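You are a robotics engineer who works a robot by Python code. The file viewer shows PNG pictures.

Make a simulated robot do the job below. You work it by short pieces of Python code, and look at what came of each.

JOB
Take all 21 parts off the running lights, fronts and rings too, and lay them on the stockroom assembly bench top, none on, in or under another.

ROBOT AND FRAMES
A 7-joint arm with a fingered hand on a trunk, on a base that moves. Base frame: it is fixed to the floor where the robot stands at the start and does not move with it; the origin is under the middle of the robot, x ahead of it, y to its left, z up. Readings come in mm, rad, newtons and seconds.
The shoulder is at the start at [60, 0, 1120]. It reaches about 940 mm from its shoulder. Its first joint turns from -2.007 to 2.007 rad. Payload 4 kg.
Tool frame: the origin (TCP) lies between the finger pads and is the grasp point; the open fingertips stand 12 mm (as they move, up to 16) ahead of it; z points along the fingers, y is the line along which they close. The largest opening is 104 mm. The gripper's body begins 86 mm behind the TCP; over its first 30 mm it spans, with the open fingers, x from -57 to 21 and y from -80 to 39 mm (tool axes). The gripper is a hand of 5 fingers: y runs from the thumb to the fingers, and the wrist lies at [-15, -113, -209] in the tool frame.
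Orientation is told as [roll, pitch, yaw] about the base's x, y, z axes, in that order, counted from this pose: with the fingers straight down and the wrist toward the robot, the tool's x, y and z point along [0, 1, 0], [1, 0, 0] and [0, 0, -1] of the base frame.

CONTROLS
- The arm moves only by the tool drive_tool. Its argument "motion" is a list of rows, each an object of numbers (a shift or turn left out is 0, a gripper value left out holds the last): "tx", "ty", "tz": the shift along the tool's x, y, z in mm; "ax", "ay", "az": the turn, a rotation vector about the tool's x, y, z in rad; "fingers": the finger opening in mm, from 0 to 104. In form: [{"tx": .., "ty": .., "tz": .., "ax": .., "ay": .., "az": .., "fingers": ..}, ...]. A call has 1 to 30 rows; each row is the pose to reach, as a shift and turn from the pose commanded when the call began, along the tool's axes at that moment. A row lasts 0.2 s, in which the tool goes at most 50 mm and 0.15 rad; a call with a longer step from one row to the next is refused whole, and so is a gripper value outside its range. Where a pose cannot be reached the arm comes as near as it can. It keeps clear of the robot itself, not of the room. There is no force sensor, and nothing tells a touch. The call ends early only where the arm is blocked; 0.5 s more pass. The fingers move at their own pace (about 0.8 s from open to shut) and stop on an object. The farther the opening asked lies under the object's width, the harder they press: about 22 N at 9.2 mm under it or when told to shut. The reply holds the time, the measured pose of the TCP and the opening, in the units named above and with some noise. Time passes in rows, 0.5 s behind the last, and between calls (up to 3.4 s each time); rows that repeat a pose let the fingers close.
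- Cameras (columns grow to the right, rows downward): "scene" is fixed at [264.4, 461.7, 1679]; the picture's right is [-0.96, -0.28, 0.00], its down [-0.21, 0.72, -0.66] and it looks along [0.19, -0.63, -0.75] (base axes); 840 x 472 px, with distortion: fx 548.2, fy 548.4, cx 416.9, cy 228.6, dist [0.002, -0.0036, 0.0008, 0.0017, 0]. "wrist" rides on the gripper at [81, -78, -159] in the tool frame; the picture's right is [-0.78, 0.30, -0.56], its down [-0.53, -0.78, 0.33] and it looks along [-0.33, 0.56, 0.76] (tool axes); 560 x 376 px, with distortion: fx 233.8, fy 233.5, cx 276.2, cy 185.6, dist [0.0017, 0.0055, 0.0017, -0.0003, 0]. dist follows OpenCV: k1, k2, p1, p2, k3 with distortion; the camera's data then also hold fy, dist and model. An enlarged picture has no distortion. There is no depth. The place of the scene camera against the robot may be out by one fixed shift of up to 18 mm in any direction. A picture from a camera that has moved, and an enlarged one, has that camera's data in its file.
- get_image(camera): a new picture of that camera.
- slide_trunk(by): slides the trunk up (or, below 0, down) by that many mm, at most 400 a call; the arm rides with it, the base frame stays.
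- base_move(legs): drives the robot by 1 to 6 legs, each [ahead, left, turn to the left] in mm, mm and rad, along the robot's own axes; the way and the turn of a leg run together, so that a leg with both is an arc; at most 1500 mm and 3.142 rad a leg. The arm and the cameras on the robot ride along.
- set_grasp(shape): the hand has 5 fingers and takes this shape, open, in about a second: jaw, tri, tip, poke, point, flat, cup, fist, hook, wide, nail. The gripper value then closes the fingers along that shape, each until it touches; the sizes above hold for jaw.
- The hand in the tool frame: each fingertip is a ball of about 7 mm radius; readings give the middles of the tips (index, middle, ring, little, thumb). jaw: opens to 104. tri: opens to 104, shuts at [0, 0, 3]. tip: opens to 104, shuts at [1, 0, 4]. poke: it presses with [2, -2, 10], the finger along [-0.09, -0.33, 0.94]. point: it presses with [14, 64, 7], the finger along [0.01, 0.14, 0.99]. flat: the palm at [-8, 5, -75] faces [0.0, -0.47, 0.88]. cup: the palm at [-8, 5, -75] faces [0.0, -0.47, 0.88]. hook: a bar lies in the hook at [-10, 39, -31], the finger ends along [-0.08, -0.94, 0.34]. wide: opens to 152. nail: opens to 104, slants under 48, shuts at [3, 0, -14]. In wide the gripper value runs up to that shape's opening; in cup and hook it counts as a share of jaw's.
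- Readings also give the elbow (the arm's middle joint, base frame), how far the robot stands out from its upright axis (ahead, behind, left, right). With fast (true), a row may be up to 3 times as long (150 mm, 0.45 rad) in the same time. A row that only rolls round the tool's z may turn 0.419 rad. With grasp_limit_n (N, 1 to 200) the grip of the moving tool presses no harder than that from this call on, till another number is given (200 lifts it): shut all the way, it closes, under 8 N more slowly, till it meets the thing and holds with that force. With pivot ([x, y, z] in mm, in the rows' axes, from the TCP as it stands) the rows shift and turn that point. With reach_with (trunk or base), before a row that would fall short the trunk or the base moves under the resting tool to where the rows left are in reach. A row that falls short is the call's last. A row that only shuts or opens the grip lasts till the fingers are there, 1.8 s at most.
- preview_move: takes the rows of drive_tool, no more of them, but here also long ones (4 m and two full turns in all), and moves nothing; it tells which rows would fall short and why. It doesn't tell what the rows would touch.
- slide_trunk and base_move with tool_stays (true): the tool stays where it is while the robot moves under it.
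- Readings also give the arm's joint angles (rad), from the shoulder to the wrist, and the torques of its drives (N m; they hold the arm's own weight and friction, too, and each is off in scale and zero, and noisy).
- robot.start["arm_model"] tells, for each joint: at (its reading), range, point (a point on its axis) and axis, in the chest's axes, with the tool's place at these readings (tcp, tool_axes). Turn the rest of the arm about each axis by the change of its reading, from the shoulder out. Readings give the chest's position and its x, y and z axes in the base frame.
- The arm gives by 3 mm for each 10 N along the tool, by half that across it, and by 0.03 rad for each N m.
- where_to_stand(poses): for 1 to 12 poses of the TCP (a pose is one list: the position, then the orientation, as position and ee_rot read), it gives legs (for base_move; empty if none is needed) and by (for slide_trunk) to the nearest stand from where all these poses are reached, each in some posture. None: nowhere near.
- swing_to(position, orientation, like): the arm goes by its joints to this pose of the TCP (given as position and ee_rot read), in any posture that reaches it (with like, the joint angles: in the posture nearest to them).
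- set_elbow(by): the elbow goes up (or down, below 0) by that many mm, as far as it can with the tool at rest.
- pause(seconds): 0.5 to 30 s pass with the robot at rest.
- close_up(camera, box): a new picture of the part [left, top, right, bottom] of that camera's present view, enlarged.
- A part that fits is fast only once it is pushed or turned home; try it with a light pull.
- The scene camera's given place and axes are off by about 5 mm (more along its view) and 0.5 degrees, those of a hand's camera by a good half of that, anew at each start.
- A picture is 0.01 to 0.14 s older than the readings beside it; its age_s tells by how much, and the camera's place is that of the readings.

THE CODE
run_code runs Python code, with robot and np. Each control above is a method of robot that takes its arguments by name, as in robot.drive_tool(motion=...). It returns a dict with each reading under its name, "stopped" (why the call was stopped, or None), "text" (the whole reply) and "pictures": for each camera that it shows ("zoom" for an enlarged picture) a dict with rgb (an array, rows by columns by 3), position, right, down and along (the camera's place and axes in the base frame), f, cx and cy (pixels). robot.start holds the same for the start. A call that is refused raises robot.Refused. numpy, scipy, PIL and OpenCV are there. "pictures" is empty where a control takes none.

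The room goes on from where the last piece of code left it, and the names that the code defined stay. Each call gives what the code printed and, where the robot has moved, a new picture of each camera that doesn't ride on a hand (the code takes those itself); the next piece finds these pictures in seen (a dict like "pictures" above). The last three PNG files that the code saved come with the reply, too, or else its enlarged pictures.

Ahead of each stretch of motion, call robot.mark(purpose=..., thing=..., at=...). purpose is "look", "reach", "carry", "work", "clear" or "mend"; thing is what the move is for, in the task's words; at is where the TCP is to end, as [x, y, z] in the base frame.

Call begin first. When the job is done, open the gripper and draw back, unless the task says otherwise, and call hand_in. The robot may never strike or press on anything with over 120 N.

Request:
begin()

```text
The code runs in /workdir/runs/start0.
t: 0.0
position: [156.4, -374.4, 1190.4]
ee_rot: [-0.001, 0.0, 0.0]
finger_gap: 103.4
shape: jaw
fingertips: [[6.4, 59.0, 2.9], [-10.5, 58.7, 3.1], [-28.3, 59.2, -0.4], [-43.5, 56.4, -18.9], [-0.2, -59.3, 2.4]]
joint angles: [1.077, 0.157, -0.607, 1.632, 0.733, 1.494, -1.784]
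joint torques: [1.13, -9.47, -0.52, -6.05, 1.02, 0.32, 0.11]
elbow: [86.0, -46.9, 1464.5]
trunk travel left (down, up): [-700.0, 290.0]
robot x, y, heading: [-0.6, -0.2, 0.005]
stands out: [276.0, 276.0, 276.0, 437.0]
chest position: [0.6, -0.6, 1119.1]
chest axes: [[1.0, 0.0, -0.0001], [0.0, 1.0, 0.0004], [0.0001, -0.0004, 1.0]]
at 0 s; pictures: scene
```

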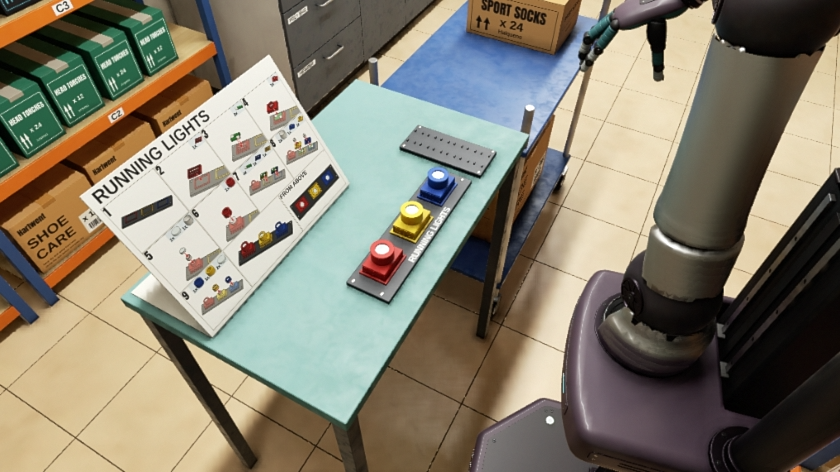

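```python
from PIL import Image
print(robot.start.keys())
for k,v in robot.start.items():
    if k not in ('pictures','text'): print(k, v)
p=robot.start['pictures']['scene']
print({k:v for k,v in p.items() if k!='rgb'})
r=robot.close_up(camera='scene', box=[80,50,360,340])
Image.fromarray(r['pictures']['zoom']['rgb']).save('a.png')
print({k:v for k,v in r['pictures']['zoom'].items() if k!='rgb'}, r['pictures']['zoom']['rgb'].shape)
r=robot.close_up(camera='scene', box=[330,110,520,310])
Image.fromarray(r['pictures']['zoom']['rgb']).save('b.png')
r=robot.get_image(camera='wrist')
Image.fromarray(r['pictures']['wrist']['rgb']).save('c.png')
print({k:v for k,v in r['pictures']['wrist'].items() if k!='rgb'})
```

```text
dict_keys(['stopped', 'text', 't', 'position', 'ee_rot', 'finger_gap', 'shape', 'fingertips', 'joint angles', 'joint torques', 'elbow', 'trunk travel left (down, up)', 'robot x, y, heading', 'stands out', 'chest position', 'chest axes', 'pictures', 'arm_model'])
stopped None
t 0.0
position [156.4, -374.4, 1190.4]
ee_rot [-0.001, 0.0, 0.0]
finger_gap 103.4
shape jaw
fingertips [[6.4, 59.0, 2.9], [-10.5, 58.7, 3.1], [-28.3, 59.2, -0.4], [-43.5, 56.4, -18.9], [-0.2, -59.3, 2.4]]
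joint angles [1.077, 0.157, -0.607, 1.632, 0.733, 1.494, -1.784]
joint torques [1.13, -9.47, -0.52, -6.05, 1.02, 0.32, 0.11]
elbow [86.0, -46.9, 1464.5]
trunk travel left (down, up) [-700.0, 290.0]
robot x, y, heading [-0.6, -0.2, 0.005]
stands out [276.0, 276.0, 276.0, 437.0]
chest position [0.6, -0.6, 1119.1]
chest axes [[1.0, 0.0, -0.0001], [0.0, 1.0, 0.0004], [0.0001, -0.0004, 1.0]]
arm_model {'at': [1.07652, 0.15638, -0.60685, 1.63223, 0.73251, 1.49313, -1.7832], 'range': [[-1.95477, 1.95477], [-0.31416, 2.70526], [-2.56563, 2.56563], [0.03491, 2.6529], [-2.86234, 2.86234], [-2.00713, 2.00713], [-3.00197, 3.00197]], 'point': [[59.9, 0.4, -99.9], [59.9, 0.4, 0.1], [67.6, -13.9, 103.8], [85.7, -47.4, 345.9], [72.1, -156.6, 324.8], [43.2, -388.5, 280.1], [85.3, -388.6, 224.2]], 'axis': [[0.0001, -0.0004, -1.0], [0.8803, 0.4744, -0.0001], [0.0738, -0.1367, 0.9879], [0.9904, -0.1063, -0.0886], [-0.1214, -0.9746, -0.1879], [0.7807, -0.2107, 0.5883], [0.6017, -0.0005, -0.7987]], 'slides': [False, False, False, False, False, False, False], 'tcp': [156.6, -373.7, 70.8], 'tool_axes': [[0.0002, 1.0, -0.0005], [1.0, -0.0002, -0.0002], [-0.0002, -0.0005, -1.0]]}
{'position': array([ 264.4,  461.7, 1679. ]), 'right': array([-0.9594, -0.282 ,  0.    ]), 'down': array([-0.2119,  0.7211, -0.6596]), 'along': array([ 0.186 , -0.6328, -0.7516]), 'f': 548.2, 'cx': 416.9, 'cy': 228.6, 'fy': 548.4, 'dist': array([ 0.002 , -0.0036,  0.0008,  0.0017,  0.    ]), 'model': 'radial', 'age_s': 0.077}
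{'position': array([ 264.4,  461.7, 1679. ]), 'right': array([-0.9594, -0.282 ,  0.    ]), 'down': array([-0.2119,  0.7211, -0.6596]), 'along': array([ 0.186 , -0.6328, -0.7516]), 'f': 895.2, 'cx': 707.6, 'cy': 292.6, 'age_s': 0.077} (475, 840, 3)
{'position': array([  79.8, -291.6, 1348.6]), 'right': array([ 0.296 , -0.7759,  0.557 ]), 'down': array([-0.7766, -0.535 , -0.3325]), 'along': array([ 0.556 , -0.3342, -0.761 ]), 'f': 233.8, 'cx': 276.2, 'cy': 185.6, 'fy': 233.5, 'dist': array([ 0.0017,  0.0055,  0.0017, -0.0003,  0.    ]), 'model': 'radial', 'age_s': 0.047}
at 0 s; pictures: a.png, b.png, c.png
```

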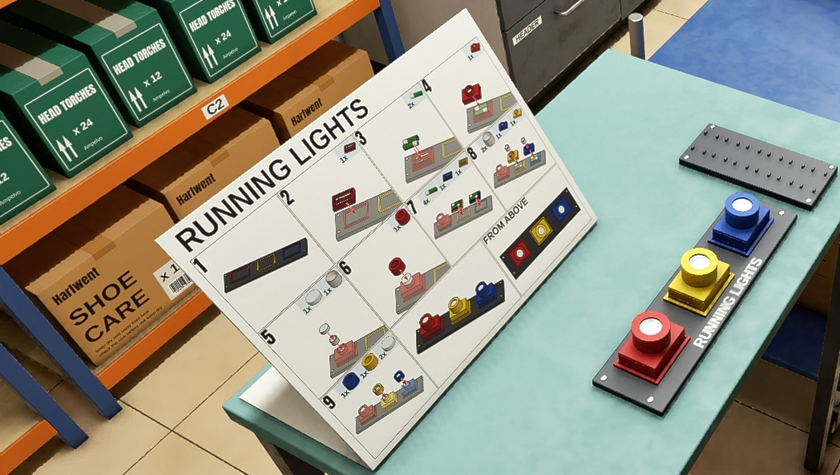

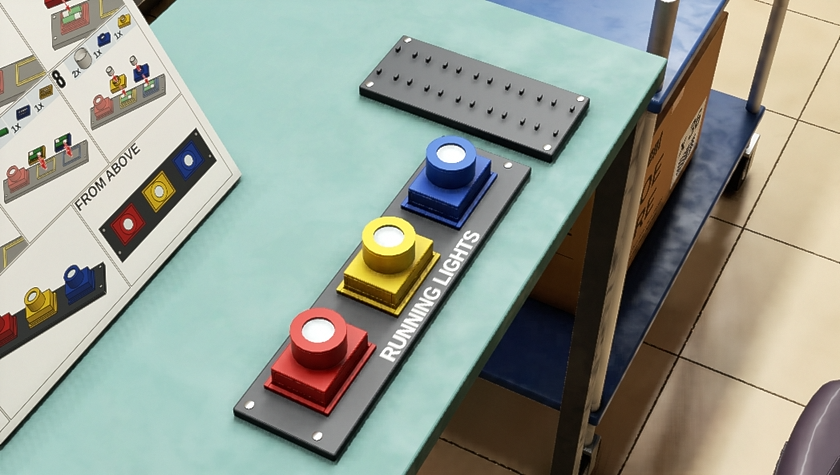

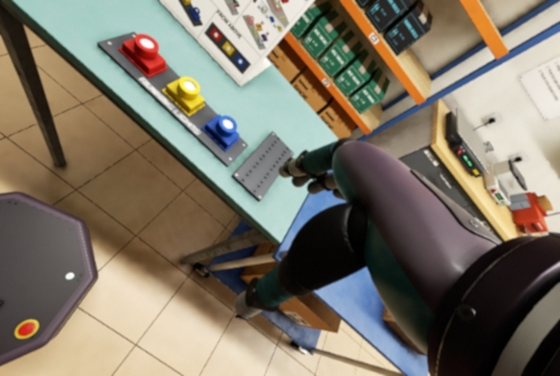

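```python
import cv2
def zoom(box,name=None,cam='scene'):
    r=robot.close_up(camera=cam, box=box)
    z=r['pictures']['zoom']
    if name: Image.fromarray(z['rgb']).save(name)
    return z
zoom([140,130,280,209],'a.png')
zoom([200,80,340,159],'b.png')
zoom([140,200,280,279],'c.png')
```

```text
at 0 s; pictures: a.png, b.png, c.png
```

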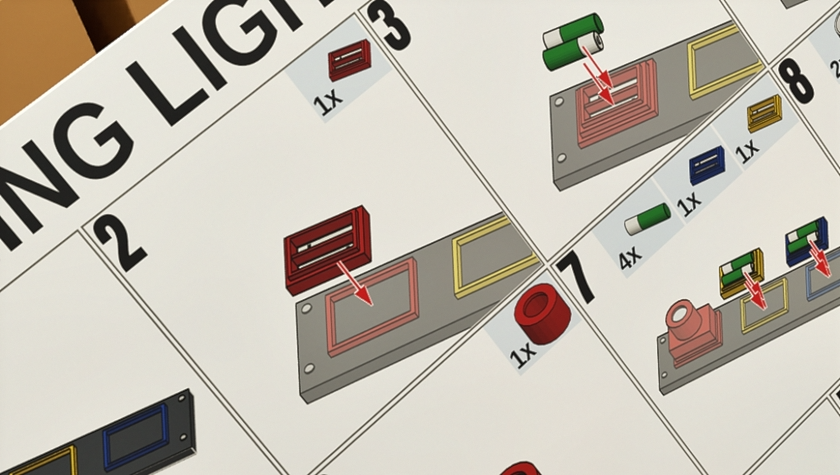

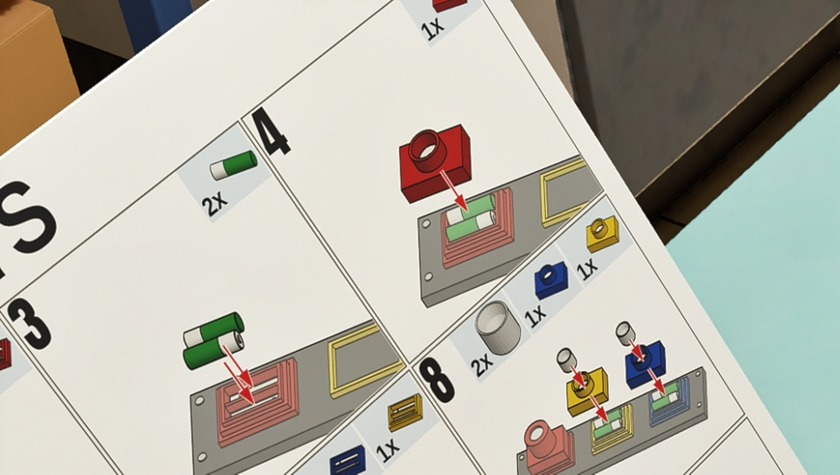

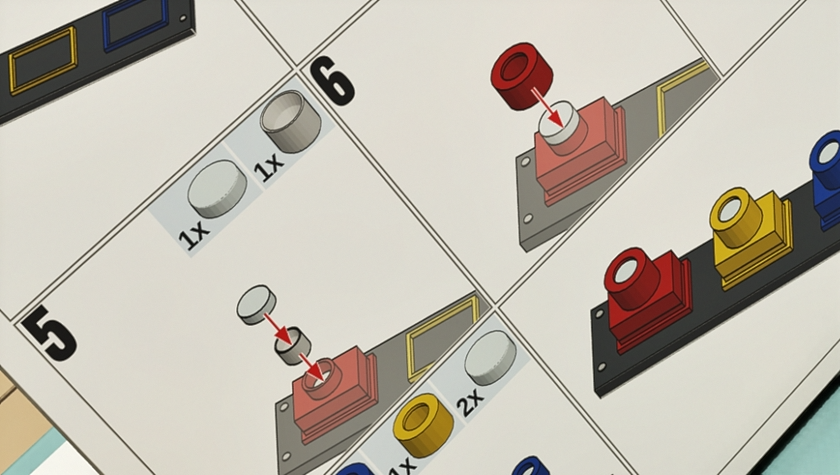

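```python
zoom([330,230,440,310],'a.png')
zoom([380,160,490,240],'b.png')
zoom([170,240,270,320],'c.png')
```

```text
at 0 s; pictures: a.png, b.png, c.png
```

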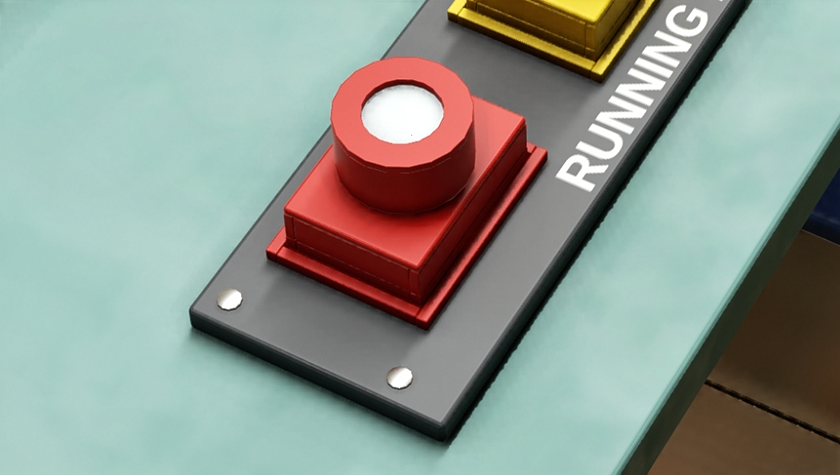

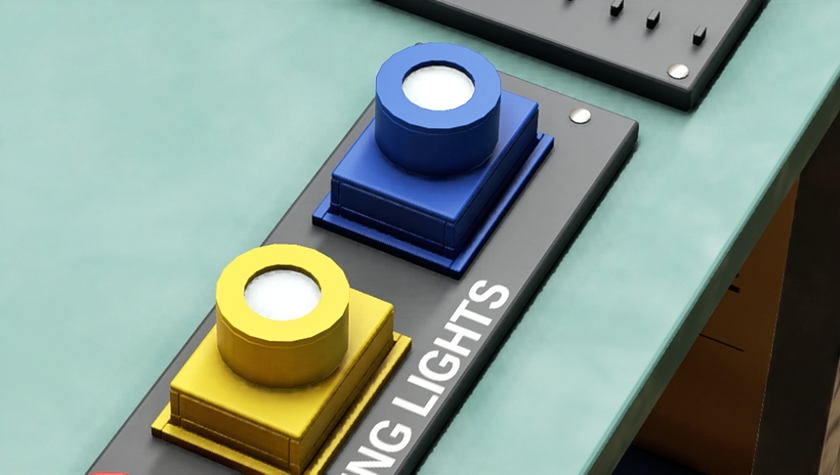

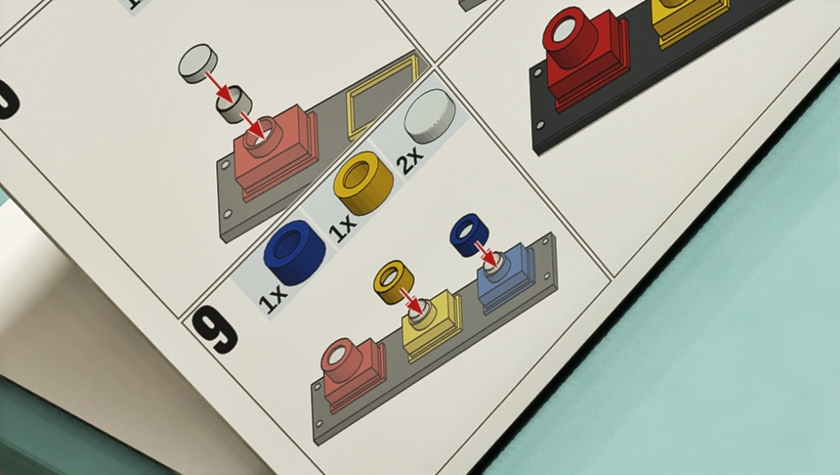

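```python
zw1=zoom([85,15,225,125],'a.png','wrist')
zw2=zoom([185,95,325,215],'b.png','wrist')
zs=zoom([330,110,550,320],'c.png')
for z in (zw1,zw2,zs): print({k:v for k,v in z.items() if k!='rgb'}, z['rgb'].shape)
```

```text
{'position': array([  79.8, -291.6, 1348.6]), 'right': array([ 0.296 , -0.7759,  0.557 ]), 'down': array([-0.7766, -0.535 , -0.3325]), 'along': array([ 0.556 , -0.3342, -0.761 ]), 'f': 796.4, 'cx': 691.4, 'cy': 582.2, 'age_s': 0.047} (375, 560, 3)
{'position': array([  79.8, -291.6, 1348.6]), 'right': array([ 0.296 , -0.7759,  0.557 ]), 'down': array([-0.7766, -0.535 , -0.3325]), 'along': array([ 0.556 , -0.3342, -0.761 ]), 'f': 729.4, 'cx': 345.9, 'cy': 283.5, 'age_s': 0.047} (375, 560, 3)
{'position': array([ 264.4,  461.7, 1679. ]), 'right': array([-0.9594, -0.282 ,  0.    ]), 'down': array([-0.2119,  0.7211, -0.6596]), 'along': array([ 0.186 , -0.6328, -0.7516]), 'f': 1238.1, 'cx': 368.0, 'cy': 268.0, 'age_s': 0.077} (475, 840, 3)
at 0 s; pictures: a.png, b.png, c.png
```

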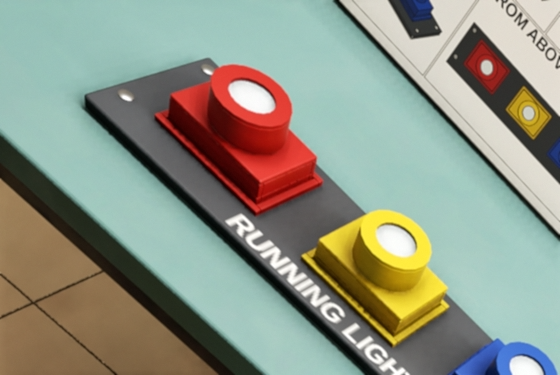

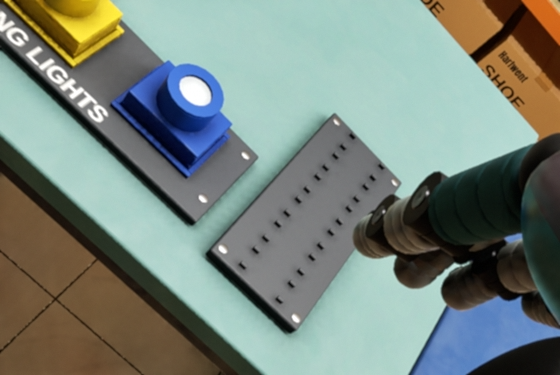

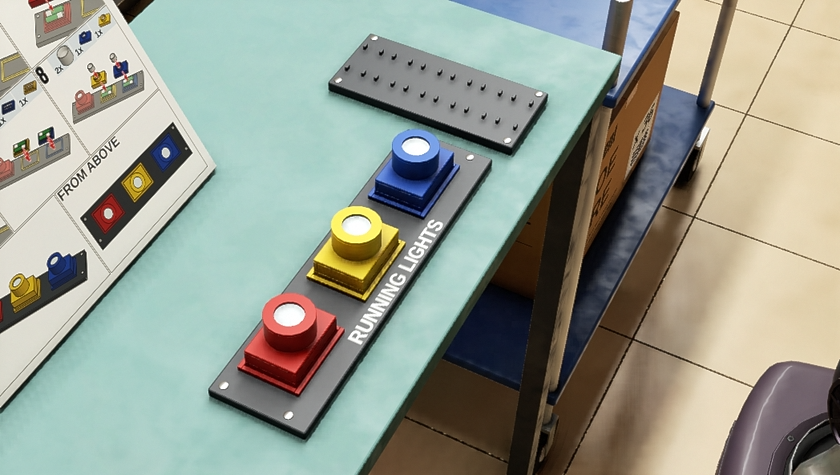

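```python
def ray(z,u,v):
    if 'dist' in z and z.get('dist') is not None:
        K=np.array([[z['f'],0,z['cx']],[0,z.get('fy',z['f']),z['cy']],[0,0,1.]])
        x,y=cv2.undistortPoints(np.array([[[u,v]]],float),K,np.array(z['dist'],float))[0,0]
    else:
        x=(u-z['cx'])/z['f'];y=(v-z['cy'])/z['f']
    d=x*np.array(z['right'])+y*np.array(z['down'])+np.array(z['along'])
    return np.array(z['position'],float),d/np.linalg.norm(d)
def tri(*obs):
    A=np.zeros((3,3));b=np.zeros(3);R=[]
    for z,u,v in obs:
        o,d=ray(z,u,v);M=np.eye(3)-np.outer(d,d);A+=M;b+=M@o;R.append((o,M))
    p=np.linalg.solve(A,b)
    return p,[round(float(np.linalg.norm(M@(p-o))),1) for o,M in R]
def onz(z,u,v,h):
    o,d=ray(z,u,v);return o+d*(h-o[2])/d[2]
def proj(z,P):
    q=np.array(P,float)-z['position']
    x=q@z['right'];y=q@z['down'];w=q@z['along']
    return np.array([z['cx']+z['f']*x/w, z['cy']+z['f']*y/w])
np.set_printoptions(precision=1,suppress=True)
for n,a,b in [('red',(zs,289,314),(zw1,251,96)),('yel',(zs,356,225),(zw1,396,240)),('blue',(zs,415,146),(zw2,195,91)),
 ('scr1',(zs,289,415),(zw1,126,96)),('scr2',(zs,224,385),(zw1,209,69)),('scr3',(zs,470,157),(zw2,203,199)),
 ('p1',(zs,507,140),(zw2,221,249)),('p2',(zs,538,96),(zw2,296,319)),('p3',(zs,339,80),(zw2,336,121)),('p4',(zs,374,38),(zw2,394,183))]:
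    print(n,*tri(a,b))
```

```text
red [489.3 -94.3 942.5] [2.5, 2.5]
yel [ 468.5 -201.2  939.9] [1.7, 1.7]
blue [ 447.4 -309.3  936.5] [1.6, 1.6]
scr1 [471.1 -34.8 897.4] [2.7, 2.7]
scr2 [528.9 -47.1 898.3] [1.9, 1.9]
scr3 [ 406.7 -358.9  888.9] [1.7, 1.7]
p1 [ 378.1 -388.9  890.1] [2.5, 2.5]
p2 [ 364.6 -467.3  883.7] [0.8, 0.8]
p3 [ 554.7 -425.5  893.6] [0.1, 0.1]
p4 [ 541.5 -502.4  889.6] [0.1, 0.1]
at 0 s; pictures: none, as the robot has not moved
```

```python
S0=robot.get_image(camera='scene')['pictures']['scene']
for n,(u,v) in dict(c1=(122,298),c2=(345,427),c3=(528,135),c4=(358,80),sh1=(211,337),sh2=(349,186),sh3=(130,292)).items():
    print(n,onz(S0,u,v,882))
def topview(z,h,x0,x1,y0,y1,s=1.0,grid=50):
    # picture: up = +x, left = +y
    W=int((y1-y0)*s);H=int((x1-x0)*s)
    yy=y1-(np.arange(W)+.5)/s; xx=x1-(np.arange(H)+.5)/s
    X,Y=np.meshgrid(xx,yy,indexing='ij')
    Q=np.stack([X,Y,np.full_like(X,h)],-1)-z['position']
    w=Q@z['along']
    u=z['cx']+z['f']*(Q@z['right'])/w; v=z['cy']+z['f']*(Q@z['down'])/w
    im=cv2.remap(z['rgb'],u.astype(np.float32),v.astype(np.float32),cv2.INTER_CUBIC).copy()
    if grid:
        for x in np.arange(np.ceil(x0/grid)*grid,x1,grid):
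            r=int((x1-x)*s);cv2.line(im,(0,r),(W,r),(255,255,255),1);cv2.putText(im,str(int(x)),(2,r-2),0,.4,(0,0,0),1)
        for y in np.arange(np.ceil(y0/grid)*grid,y1,grid):
            c=int((y1-y)*s);cv2.line(im,(c,0),(c,H),(255,255,255),1);cv2.putText(im,str(int(y)),(c+2,H-4),0,.4,(0,0,0),1)
    return im
z=zoom([100,60,560,440])
Image.fromarray(topview(z,882,250,950,-650,300,1.1)).save('a.png')
import inspect
print([m for m in dir(robot) if not m.startswith('_')])
```

```text
c1 [910.1  89.9 882. ]
c2 [453.9 192.  882. ]
c3 [ 299.2 -552.2  882. ]
c4 [ 747.  -648.8  882. ]
sh1 [720.8 114.5 882. ]
sh2 [ 630.2 -282.5  882. ]
sh3 [904.4  75.1 882. ]
['Refused', 'start']
at 0 s; pictures: a.png
```

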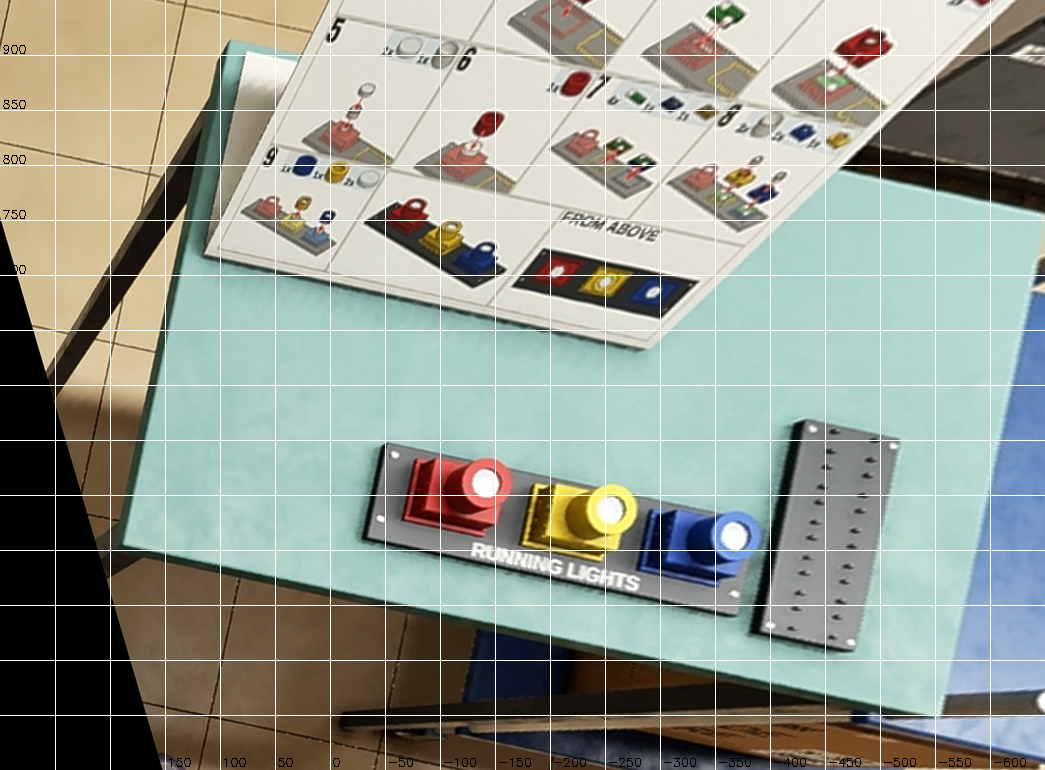

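```python
from scipy.spatial.transform import Rotation as Ro
from scipy.optimize import least_squares
R0=np.array([[0,1,0],[1,0,0],[0,0,-1.]]).T
def rot(e): return Ro.from_euler('xyz',e).as_matrix()@R0
def projd(z,P):
    q=np.array(P,float)-z['position']
    c=np.array([q@z['right'],q@z['down'],q@z['along']])
    if z.get('dist') is None: return np.array([z['cx']+z['f']*c[0]/c[2], z['cy']+z['f']*c[1]/c[2]])
    K=np.array([[z['f'],0,z['cx']],[0,z['fy'],z['cy']],[0,0,1.]])
    return cv2.projectPoints(c[None],np.zeros(3),np.zeros(3),K,np.array(z['dist'],float))[0][0,0]
def zoom_at(cam,u,v,k=6):
    W,H=(840,472) if cam=='scene' else (560,376)
    w,h=W/k,H/k
    l=min(max(u-w/2,0),W-w);t=min(max(v-h/2,0),H-h)
    r=robot.close_up(camera=cam,box=[float(l),float(t),float(l+w),float(t+h)])
    z=r['pictures']['zoom'];z['rd']={k:r.get(k) for k in ('position','ee_rot','fingertips')}
    return z
PT=dict(s1=[471.1,-34.8,893],s2=[528.9,-47.1,893],s3=[406.7,-358.9,889],p1=[378.1,-388.9,890],p2=[364.6,-467.3,884],p3=[554.7,-425.5,893],p4=[541.5,-502.4,889])
def crop(z,c,r=40,s=3):
    im=cv2.getRectSubPix(z['rgb'],(2*r,2*r),(float(c[0]),float(c[1])))
    return cv2.resize(im,None,fx=s,fy=s,interpolation=cv2.INTER_CUBIC)
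W0=robot.get_image(camera='wrist')['pictures']['wrist']
tiles=[];Z0={}
for cam,full in (('scene',S0),('wrist',W0)):
    row=[]
    for n,P in PT.items():
        z=zoom_at(cam,*projd(full,P));Z0[cam,n]=z
        row.append(crop(z,proj(z,P),35,2))
    tiles.append(np.hstack(row))
Image.fromarray(np.vstack(tiles)).save('a.png')
print(z['rd'],z['f'],z['position'],W0['position'])
```

```text
{'position': None, 'ee_rot': None, 'fingertips': None} 1397.0 [  79.8 -291.6 1348.6] [  79.8 -291.6 1348.6]
at 0 s; pictures: a.png
```

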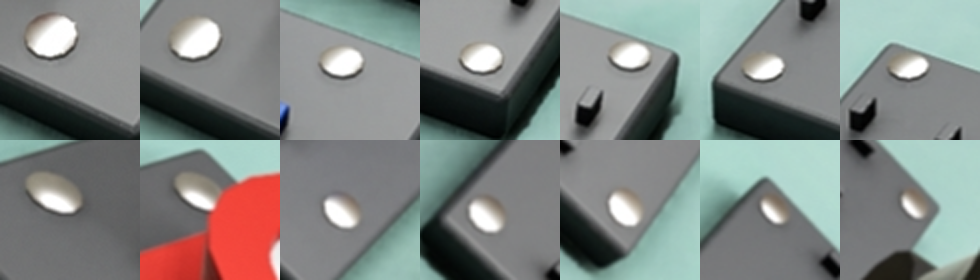

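```python
OBS=[]  # (cam, picture, name, u, v)
def addobs(cam,z,name,uv): OBS.append((cam,{k:v for k,v in z.items() if k!='rgb'},name,float(uv[0]),float(uv[1])))
m={'scene':[(51,36),(55,38),(61,61),(61,58),(69,56),(63,66),(68,66)],'wrist':[(54,53),(59,51),(62,71),(67,74),(65,68),(75,69),(74,64)]}
for cam in m:
    for (n,P),uv in zip(PT.items(),m[cam]):
        z=Z0[cam,n]; addobs(cam,z,n,proj(z,P)+(np.array(uv)-69.5)/2)
for n in PT:
    print(n,*tri(*[(o[1],o[3],o[4]) for o in OBS if o[2]==n]))
# commanded pose tracking
CP=np.array([156.7,-374.3,1190.2]);CR=rot([0,0,0]);CF=104
def rows_for(poses):
    rows=[]
    for P,R,f in poses:
        t=CR.T@(np.array(P)-CP);a=Ro.from_matrix(CR.T@R).as_rotvec()
        d=dict(tx=t[0],ty=t[1],tz=t[2],ax=a[0],ay=a[1],az=a[2])
        if f is not None: d['fingers']=f
        rows.append({k:round(float(v),5) for k,v in d.items()})
    return rows
YAW=-0.2
RD=rot([0,0,YAW])
r=robot.preview_move(motion=rows_for([([488,-94,1020],RD,None),([488,-94,930],RD,None),([600,130,900],RD,None),([500,150,900],RD,None),([447,-309,1000],RD,None),([447,-309,900],RD,None),([680,-540,900],RD,None)]))
print(r['text'])
zr=zoom_at('scene',383,258);Image.fromarray(zr['rgb']).save('a.png');print({k:v for k,v in zr.items() if k!='rgb'})
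```

```text
s1 [471.6 -34.5 897.6] [2.9, 2.9]
s2 [529.1 -46.8 898. ] [2.4, 2.4]
s3 [ 407.1 -358.6  889.2] [1.7, 1.7]
p1 [ 378.8 -389.8  889.8] [1.7, 1.7]
p2 [ 364.  -466.1  886.8] [1.4, 1.4]
p3 [ 556.4 -426.8  892.5] [0.1, 0.1]
p4 [ 541.8 -502.   890.5] [0.4, 0.4]
would fall short: row 7 (row 7: joint 4 at its end (1 is at the shoulder); short by 34.0 mm and 0.0 rad; no clear posture reaches the last pose from here; it does with the base 71.0 mm ahead and -71.0 to the left; it does with the tool turned by [-0.436, -0.297, 0.0] rad about the base axes; with reach_with the robot looks for a place from which the rows are in reach)
fingertips at the last pose, as now bent (base frame): [[738.0, -546.0, 897.0], [736.0, -562.0, 896.0], [732.0, -579.0, 900.0], [727.0, -593.0, 919.0], [622.0, -528.0, 898.0]]
{'position': array([ 264.4,  461.7, 1679. ]), 'right': array([-1. , -0.3,  0. ]), 'down': array([-0.2,  0.7, -0.7]), 'along': array([ 0.2, -0.6, -0.8]), 'f': 3288.3, 'cx': 623.6, 'cy': 61.0, 'age_s': 0.077, 'rd': {'position': None, 'ee_rot': None, 'fingertips': None}}
at 0 s; pictures: scene, a.png
```

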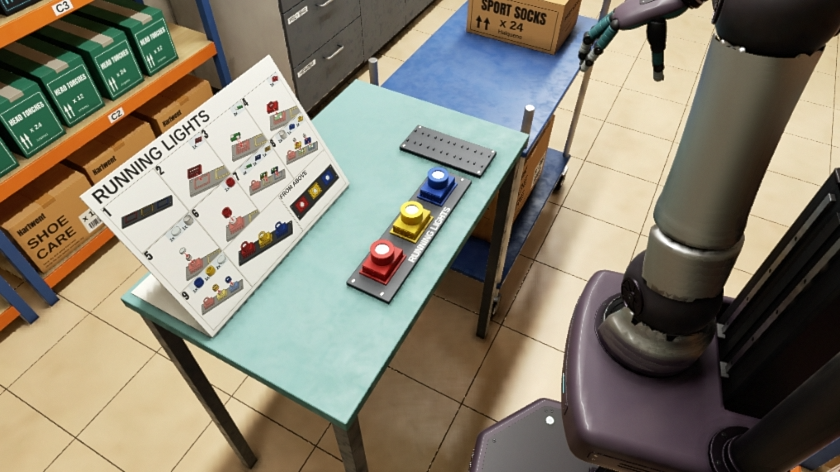

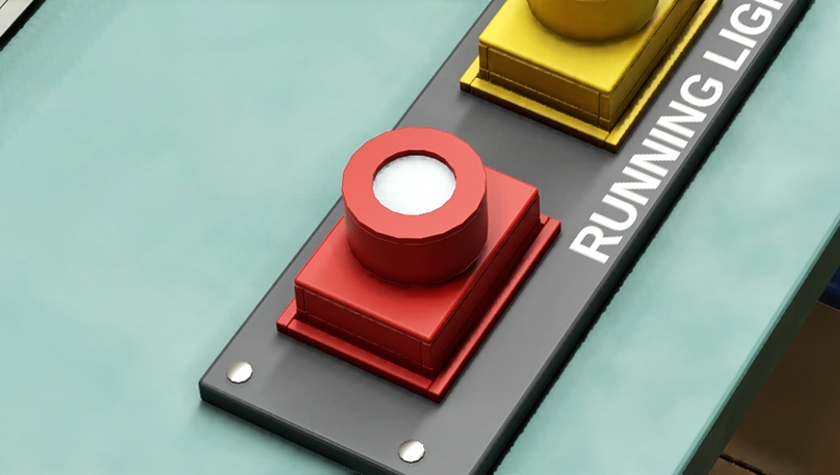

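```python
from scipy.spatial.transform import Slerp
LOG=[]
def show(r):
    print('t',r['t'],'pos',r['position'],'rot',r['ee_rot'],'gap',r['finger_gap'],'stopped',r['stopped'],'| cmd',CP)
def drive(poses,**kw):
    global CP,CR,CF,LAST
    r=robot.drive_tool(motion=rows_for(poses),**kw)
    CP=np.array(poses[-1][0],float);CR=poses[-1][1]
    for p in poses:
        if p[2] is not None: CF=p[2]
    LAST=r;LOG.append((CP.copy(),CR.copy(),{k:v for k,v in r.items() if k!='pictures'}))
    show(r)
    if r['stopped'] or 'short' in r['text']: print(r['text'])
    return r
def curve(pts,R1=None,f1=None,vmax=42,rad=25,v0=12,v1=8,acc=14,P0=None,Rs=None,f0=None,rspan=(0,1),fspan=(0,1)):
    """smooth path from the commanded pose through pts (corners rounded), as rows"""
    P=[np.array(CP if P0 is None else P0,float)]+[np.array(p,float) for p in pts]
    Ra=CR if Rs is None else Rs; Rb=Ra if R1 is None else R1
    D=[P[0]]
    for i in range(1,len(P)-1):
        a,b,c=P[i-1],P[i],P[i+1]
        la,lc=np.linalg.norm(b-a),np.linalg.norm(c-b)
        ra=min(rad,la*(0.5 if i>1 else 0.6));rc=min(rad,lc*(0.5 if i<len(P)-2 else 0.6))
        s=b+(a-b)/la*ra;e=b+(c-b)/lc*rc
        for t in np.linspace(0,1,15): D.append((1-t)**2*s+2*t*(1-t)*b+t*t*e)
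    D.append(P[-1]);D=np.array(D)
    s=np.r_[0,np.cumsum(np.linalg.norm(np.diff(D,axis=0),axis=1))];L=s[-1]
    ang=np.linalg.norm(Ro.from_matrix(Ra.T@Rb).as_rotvec())
    if ang>1e-6: vmax=min(vmax,0.135*L*(rspan[1]-rspan[0])/ang)
    g=np.linspace(0,L,600)
    v=np.minimum(vmax,np.minimum(np.sqrt(v0**2+2*acc*g*0.7),np.sqrt(v1**2+2*acc*(L-g)*0.7)))
    T=np.r_[0,np.cumsum(np.diff(g)/(0.5*(v[1:]+v[:-1])))]
    n=max(1,int(np.ceil(T[-1])))
    ss=np.interp(np.linspace(0,T[-1],n+1)[1:],T,g)
    sl=Slerp([0,1],Ro.from_matrix([Ra,Rb]));out=[]
    fa=CF if f0 is None else f0
    for q in ss:
        p=np.array([np.interp(q,s,D[:,k]) for k in range(3)])
        tr=np.clip((q/L-rspan[0])/(rspan[1]-rspan[0]),0,1)
        f=None if f1 is None else (f1 if q/L>=fspan[0] else None)
        out.append((p,sl(tr).as_matrix(),f))
    return out
def wpic(name=None):
    z=robot.get_image(camera='wrist')['pictures']['wrist']
    if name: Image.fromarray(z['rgb']).resize((1120,752),Image.BICUBIC).save(name)
    return z
robot.mark(purpose='reach',thing='red ring',at=[488,-94,930])
r=robot.set_grasp(shape='tri');print(r['fingertips'])
r=drive(curve([[440,-135,1060],[488,-94,1000]],RD,66,rad=80))
print(r['text'])
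W1=wpic('a.png')
```

```text
[[8.2, 57.5, 3.7], [-9.1, 58.9, 3.5], [-24.6, -8.2, -49.8], [-36.6, -9.8, -54.6], [-0.2, -59.3, 2.4]]
t 5.0 pos [488.2, -93.3, 1001.2] rot [-0.002, 0.0, -0.197] gap 66.1 stopped None | cmd [ 488.  -94. 1000.]
t: 5.0
position: [488.2, -93.3, 1001.2]
ee_rot: [-0.002, 0.0, -0.197]
finger_gap: 66.1
shape: tri
fingertips: [[8.5, 39.3, 3.7], [-9.4, 40.4, 3.5], [-24.4, -6.6, -54.8], [-36.1, -8.1, -62.2], [-0.2, -41.7, 3.3]]
joint angles: [0.239, 0.232, -0.03, 2.136, 0.344, 0.138, -0.394]
joint torques: [1.51, -10.76, 0.27, -4.68, 0.31, -0.56, 0.07]
elbow: [137.1, -18.1, 1461.1]
joints allow a turn about the tool's z of: [0.0, 0.0]
trunk travel left (down, up): [-700.0, 290.0]
robot x, y, heading: [-0.6, -0.2, 0.005]
stands out: [557.0, 276.0, 276.0, 276.0]
chest position: [1.5, 0.7, 1119.1]
chest axes: [[1.0, 0.0, -0.001], [0.0, 1.0, -0.0004], [0.001, 0.0004, 1.0]]
at 5 s; pictures: scene, a.png
```

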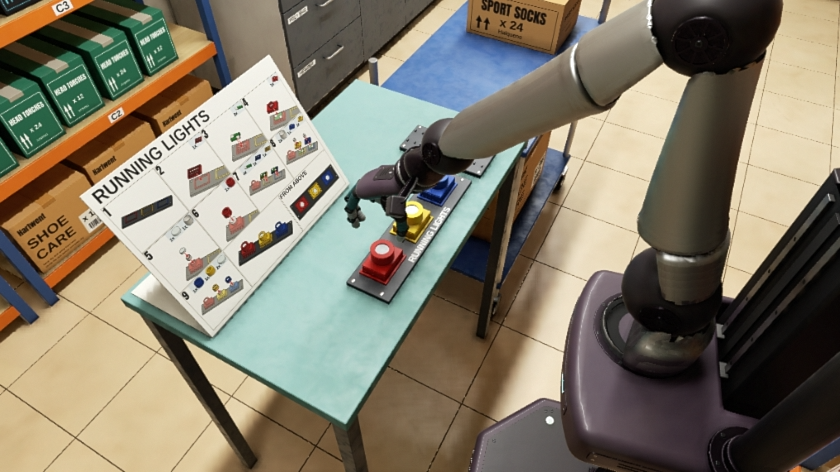

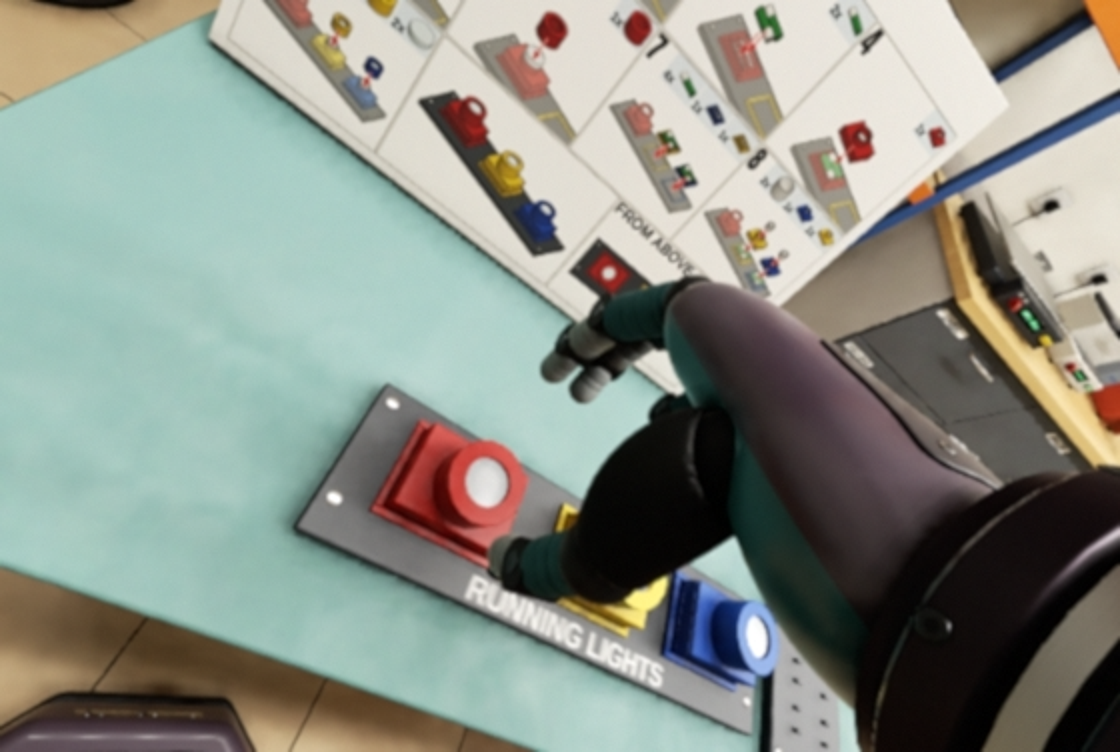

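```python
Z1={};row=[]
for n in ('s1','s2','s3'):
    z=zoom_at('wrist',*projd(W1,PT[n]));Z1[n]=z
    row.append(crop(z,proj(z,PT[n]),70,2))
Image.fromarray(np.hstack(row)).save('a.png')
zr1=zoom_at('wrist',232,243,4);Image.fromarray(zr1['rgb']).resize((1120,750),Image.BICUBIC).save('b.png')
zb1=zoom_at('wrist',365,318,5);Image.fromarray(zb1['rgb']).resize((1120,750),Image.BICUBIC).save('c.png')
print(W1['position'],zr1['rgb'].shape)
```

```text
[ 428.2    2.5 1159.2] (375, 560, 3)
at 5 s; pictures: a.png, b.png, c.png
```

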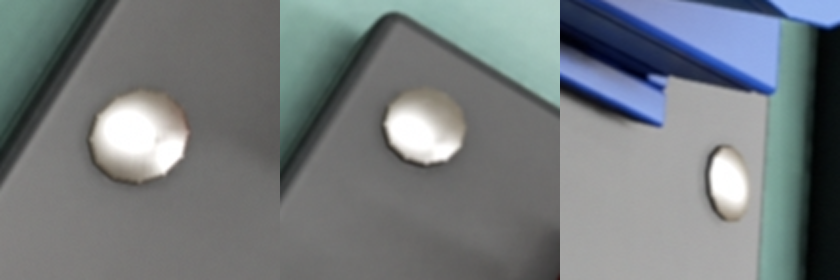

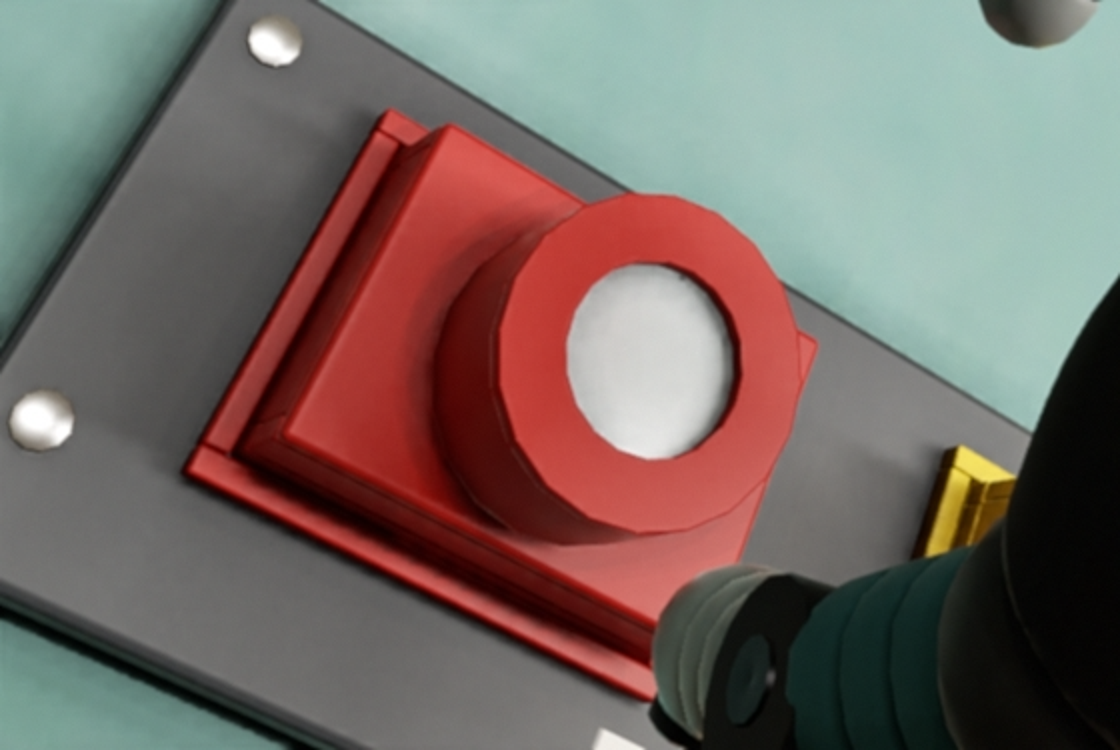

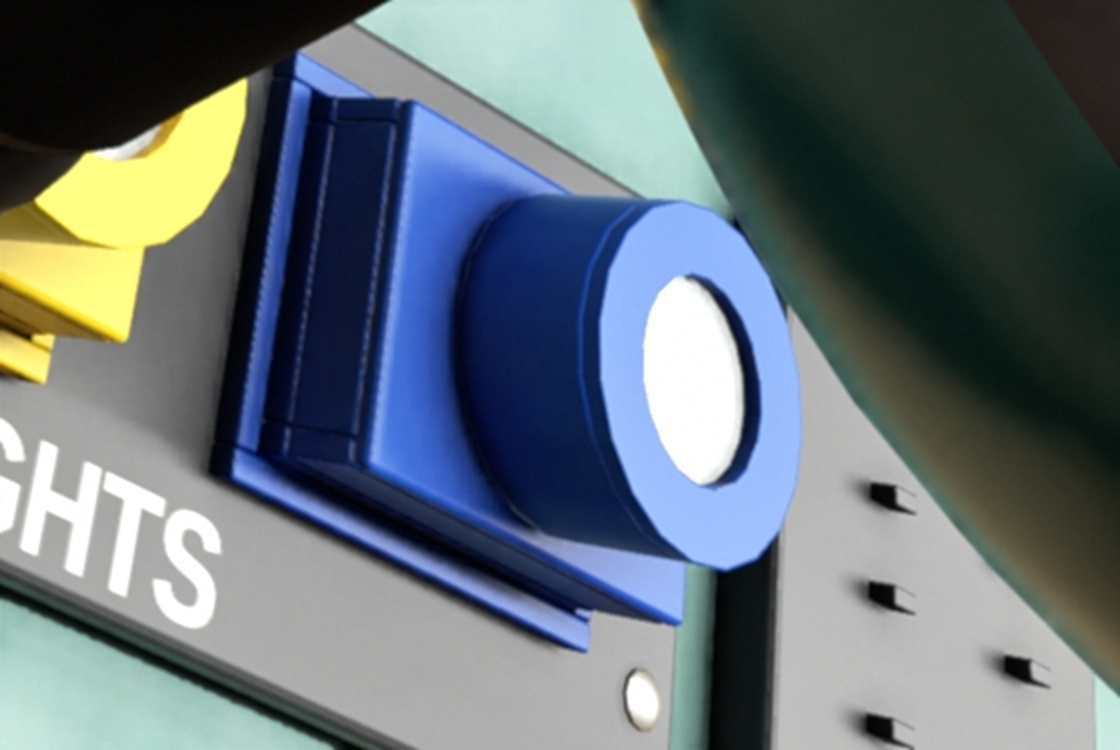

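```python
for n,uv in zip(('s1','s2','s3'),[(139,136),(144.5,127),(167,182)]):
    addobs('wrist',Z1[n],n,proj(Z1[n],PT[n])+(np.array(uv)-139.5)/2)
h2=lambda u,v:((u+.5)/2-.5,(v+.5)/2-.5)
addobs('wrist',zr1,'ringR',h2(654,361));addobs('scene',zr,'ringR',(414.5,182.5));addobs('wrist',zw1,'ringR',(251.5,95.5))
addobs('wrist',zb1,'ringB',h2(702,381));addobs('scene',zs,'ringB',(415,145));addobs('wrist',zw2,'ringB',(196,90))
addobs('scene',zs,'ringY',(356,224));addobs('wrist',zw1,'ringY',(396.5,239))
addobs('wrist',zr1,'fR1',h2(449,125));addobs('scene',zr,'fR1',(294,283))
addobs('wrist',zr1,'fR2',h2(286,435));addobs('scene',zr,'fR2',(429,341))
addobs('wrist',zr1,'kR1',h2(389,109));addobs('scene',zr,'kR1',(276,321))
GROUPS=[['s1','s2','s3'],['p1','p2','p3','p4'],['ringR','ringY','ringB'],['fR1','fR2']]
def camR(z): return np.stack([z['right'],z['down'],z['along']],1)
CAL={'scene':np.zeros(6),'wrist':np.zeros(6)}
def corr(cam,z,c=None,e=None):
    c=CAL[cam] if c is None else c
    R=camR(z);z2=dict(z)
    if e is not None: c=c+e
    z2['position']=z['position']+R@c[:3]
    R2=R@Ro.from_rotvec(c[3:]).as_matrix()
    z2['right'],z2['down'],z2['along']=R2.T
    return z2
def bundle(verbose=True):
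    global PTS
    names=sorted({o[2] for o in OBS})
    keys=sorted({tuple(np.round(o[1]['position'],1)) for o in OBS if o[0]=='wrist'})
    x0=np.r_[np.zeros(12),np.zeros(6*len(keys)),np.concatenate([tri(*[(o[1],o[3],o[4]) for o in OBS if o[2]==n])[0] for n in names])]
    o0=12+6*len(keys)
    def res(x,det=False):
        P={n:x[o0+3*i:o0+3+3*i] for i,n in enumerate(names)};r=[]
        for cam,z,n,u,v in OBS:
            if cam=='scene': zc=corr(cam,z,x[:6])
            else:
                k=keys.index(tuple(np.round(z['position'],1)));zc=corr(cam,z,x[6:12],x[12+6*k:18+6*k])
            r+=list((proj(zc,P[n])-[u,v])/1.2)
        if det: return P,np.array(r).reshape(-1,2)
        r+=list(x[:3]/11)+list(x[3:6]/0.007)+list(x[6:9]/2.5)+list(x[9:12]/0.004)
        for k in range(len(keys)): r+=list(x[12+6*k:15+6*k]/0.5)+list(x[15+6*k:18+6*k]/0.0012)
        for g in GROUPS:
            zz=np.array([P[n][2] for n in g if n in P]);r+=list((zz-zz.mean())/0.2)
        return np.array(r)
    s=least_squares(res,x0,x_scale='jac',loss='soft_l1',f_scale=2)
    CAL['scene']=s.x[:6];CAL['wrist']=s.x[6:12]
    PTS,rr=res(s.x,True);sd=np.sqrt(np.diag(np.linalg.inv(s.jac.T@s.jac)))
    if verbose:
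        print('scene',s.x[:3],s.x[3:6]*1000,'wrist',s.x[6:9],s.x[9:12]*1000,'sd',sd[6:9],'rms',rr.std(),'max',abs(rr).max())
        for i,n in enumerate(names): print(n,PTS[n],sd[o0+3*i:o0+3+3*i])
bundle()
tips=np.array(LAST['fingertips']);Pm=np.array(LAST['position']);Rm=rot(LAST['ee_rot'])
zt=zoom_at('wrist',275,225,3);im=cv2.resize(zt['rgb'],None,fx=2,fy=2,interpolation=cv2.INTER_CUBIC)
for t in tips[[0,1,4]]:
    P=Pm+Rm@t
    for zz,col in ((zt,(255,0,0)),(corr('wrist',zt),(0,0,255))):
        c=proj(zz,P);rad=7*zz['f']/((P-zz['position'])@zz['along'])
        cv2.circle(im,(int(c[0]*2+.5),int(c[1]*2+.5)),int(rad*2),col,1)
Image.fromarray(im).save('a.png')
```

```text
scene [  2.8   3.3 -21.9] [ 2.6  2.3 -0.3] wrist [0.6 0.5 0.9] [-3.4  2.5 -0.1] sd [2.5 2.4 2.5] rms 0.18853518480166567 max 0.5636452588340054
fR1 [518.4 -71.2 913.5] [2.5 2.5 3. ]
fR2 [472.7 -61.9 913.5] [2.5 2.5 3. ]
kR1 [523.4 -66.5 898.3] [2.6 2.5 3.2]
p1 [ 372.4 -390.9  895.4] [2.6 2.4 3. ]
p2 [ 356.5 -465.   895.3] [2.7 2.4 3. ]
p3 [ 552.  -429.6  895.4] [2.8 2.3 3. ]
p4 [ 536.2 -503.7  895.3] [2.8 2.4 3. ]
ringB [ 442.1 -312.   940.7] [2.5 2.4 2.8]
ringR [487.7 -97.1 940.6] [2.5 2.4 2.8]
ringY [ 465.4 -204.5  940.7] [2.6 2.4 2.8]
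s1 [470.5 -36.4 893.5] [2.5 2.5 2.8]
s2 [529.1 -48.9 893.6] [2.5 2.5 2.8]
s3 [ 401.4 -360.4  893.5] [2.6 2.4 2.8]
at 5 s; pictures: a.png
```

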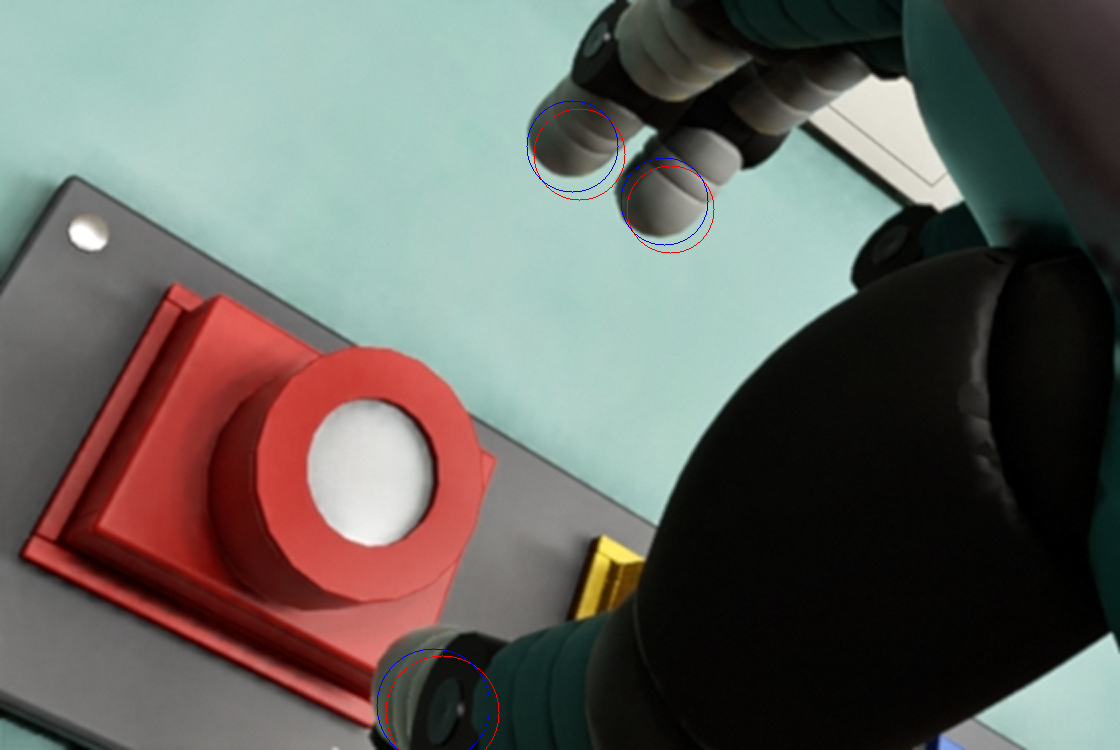

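```python
S1=seen['scene']
def tipview(r,idx=(0,1,4),cams=('wrist','scene'),name='a.png'):
    tips=np.array(r['fingertips']);Pm=np.array(r['position']);Rm=rot(r['ee_rot']);rows=[];out={}
    for cam in cams:
        full=robot.get_image(camera=cam)['pictures'][cam];row=[]
        for i in idx:
            P=Pm+Rm@tips[i]
            z=zoom_at(cam,*projd(corr(cam,full),P));zc=corr(cam,z);c=proj(zc,P)
            rad=7*z['f']/((P-zc['position'])@zc['along'])
            rr,s=(90,2) if cam=='wrist' else (45,4)
            im=crop(z,c,rr,s);cv2.circle(im,(180,180),int(rad*s),(255,0,0),1);row.append(im);out[cam,i]=(z,c,s,P)
        rows.append(np.hstack(row))
    Image.fromarray(np.vstack(rows)).save(name);return out
TV=tipview(LAST)
```

```text
at 5 s; pictures: a.png
```

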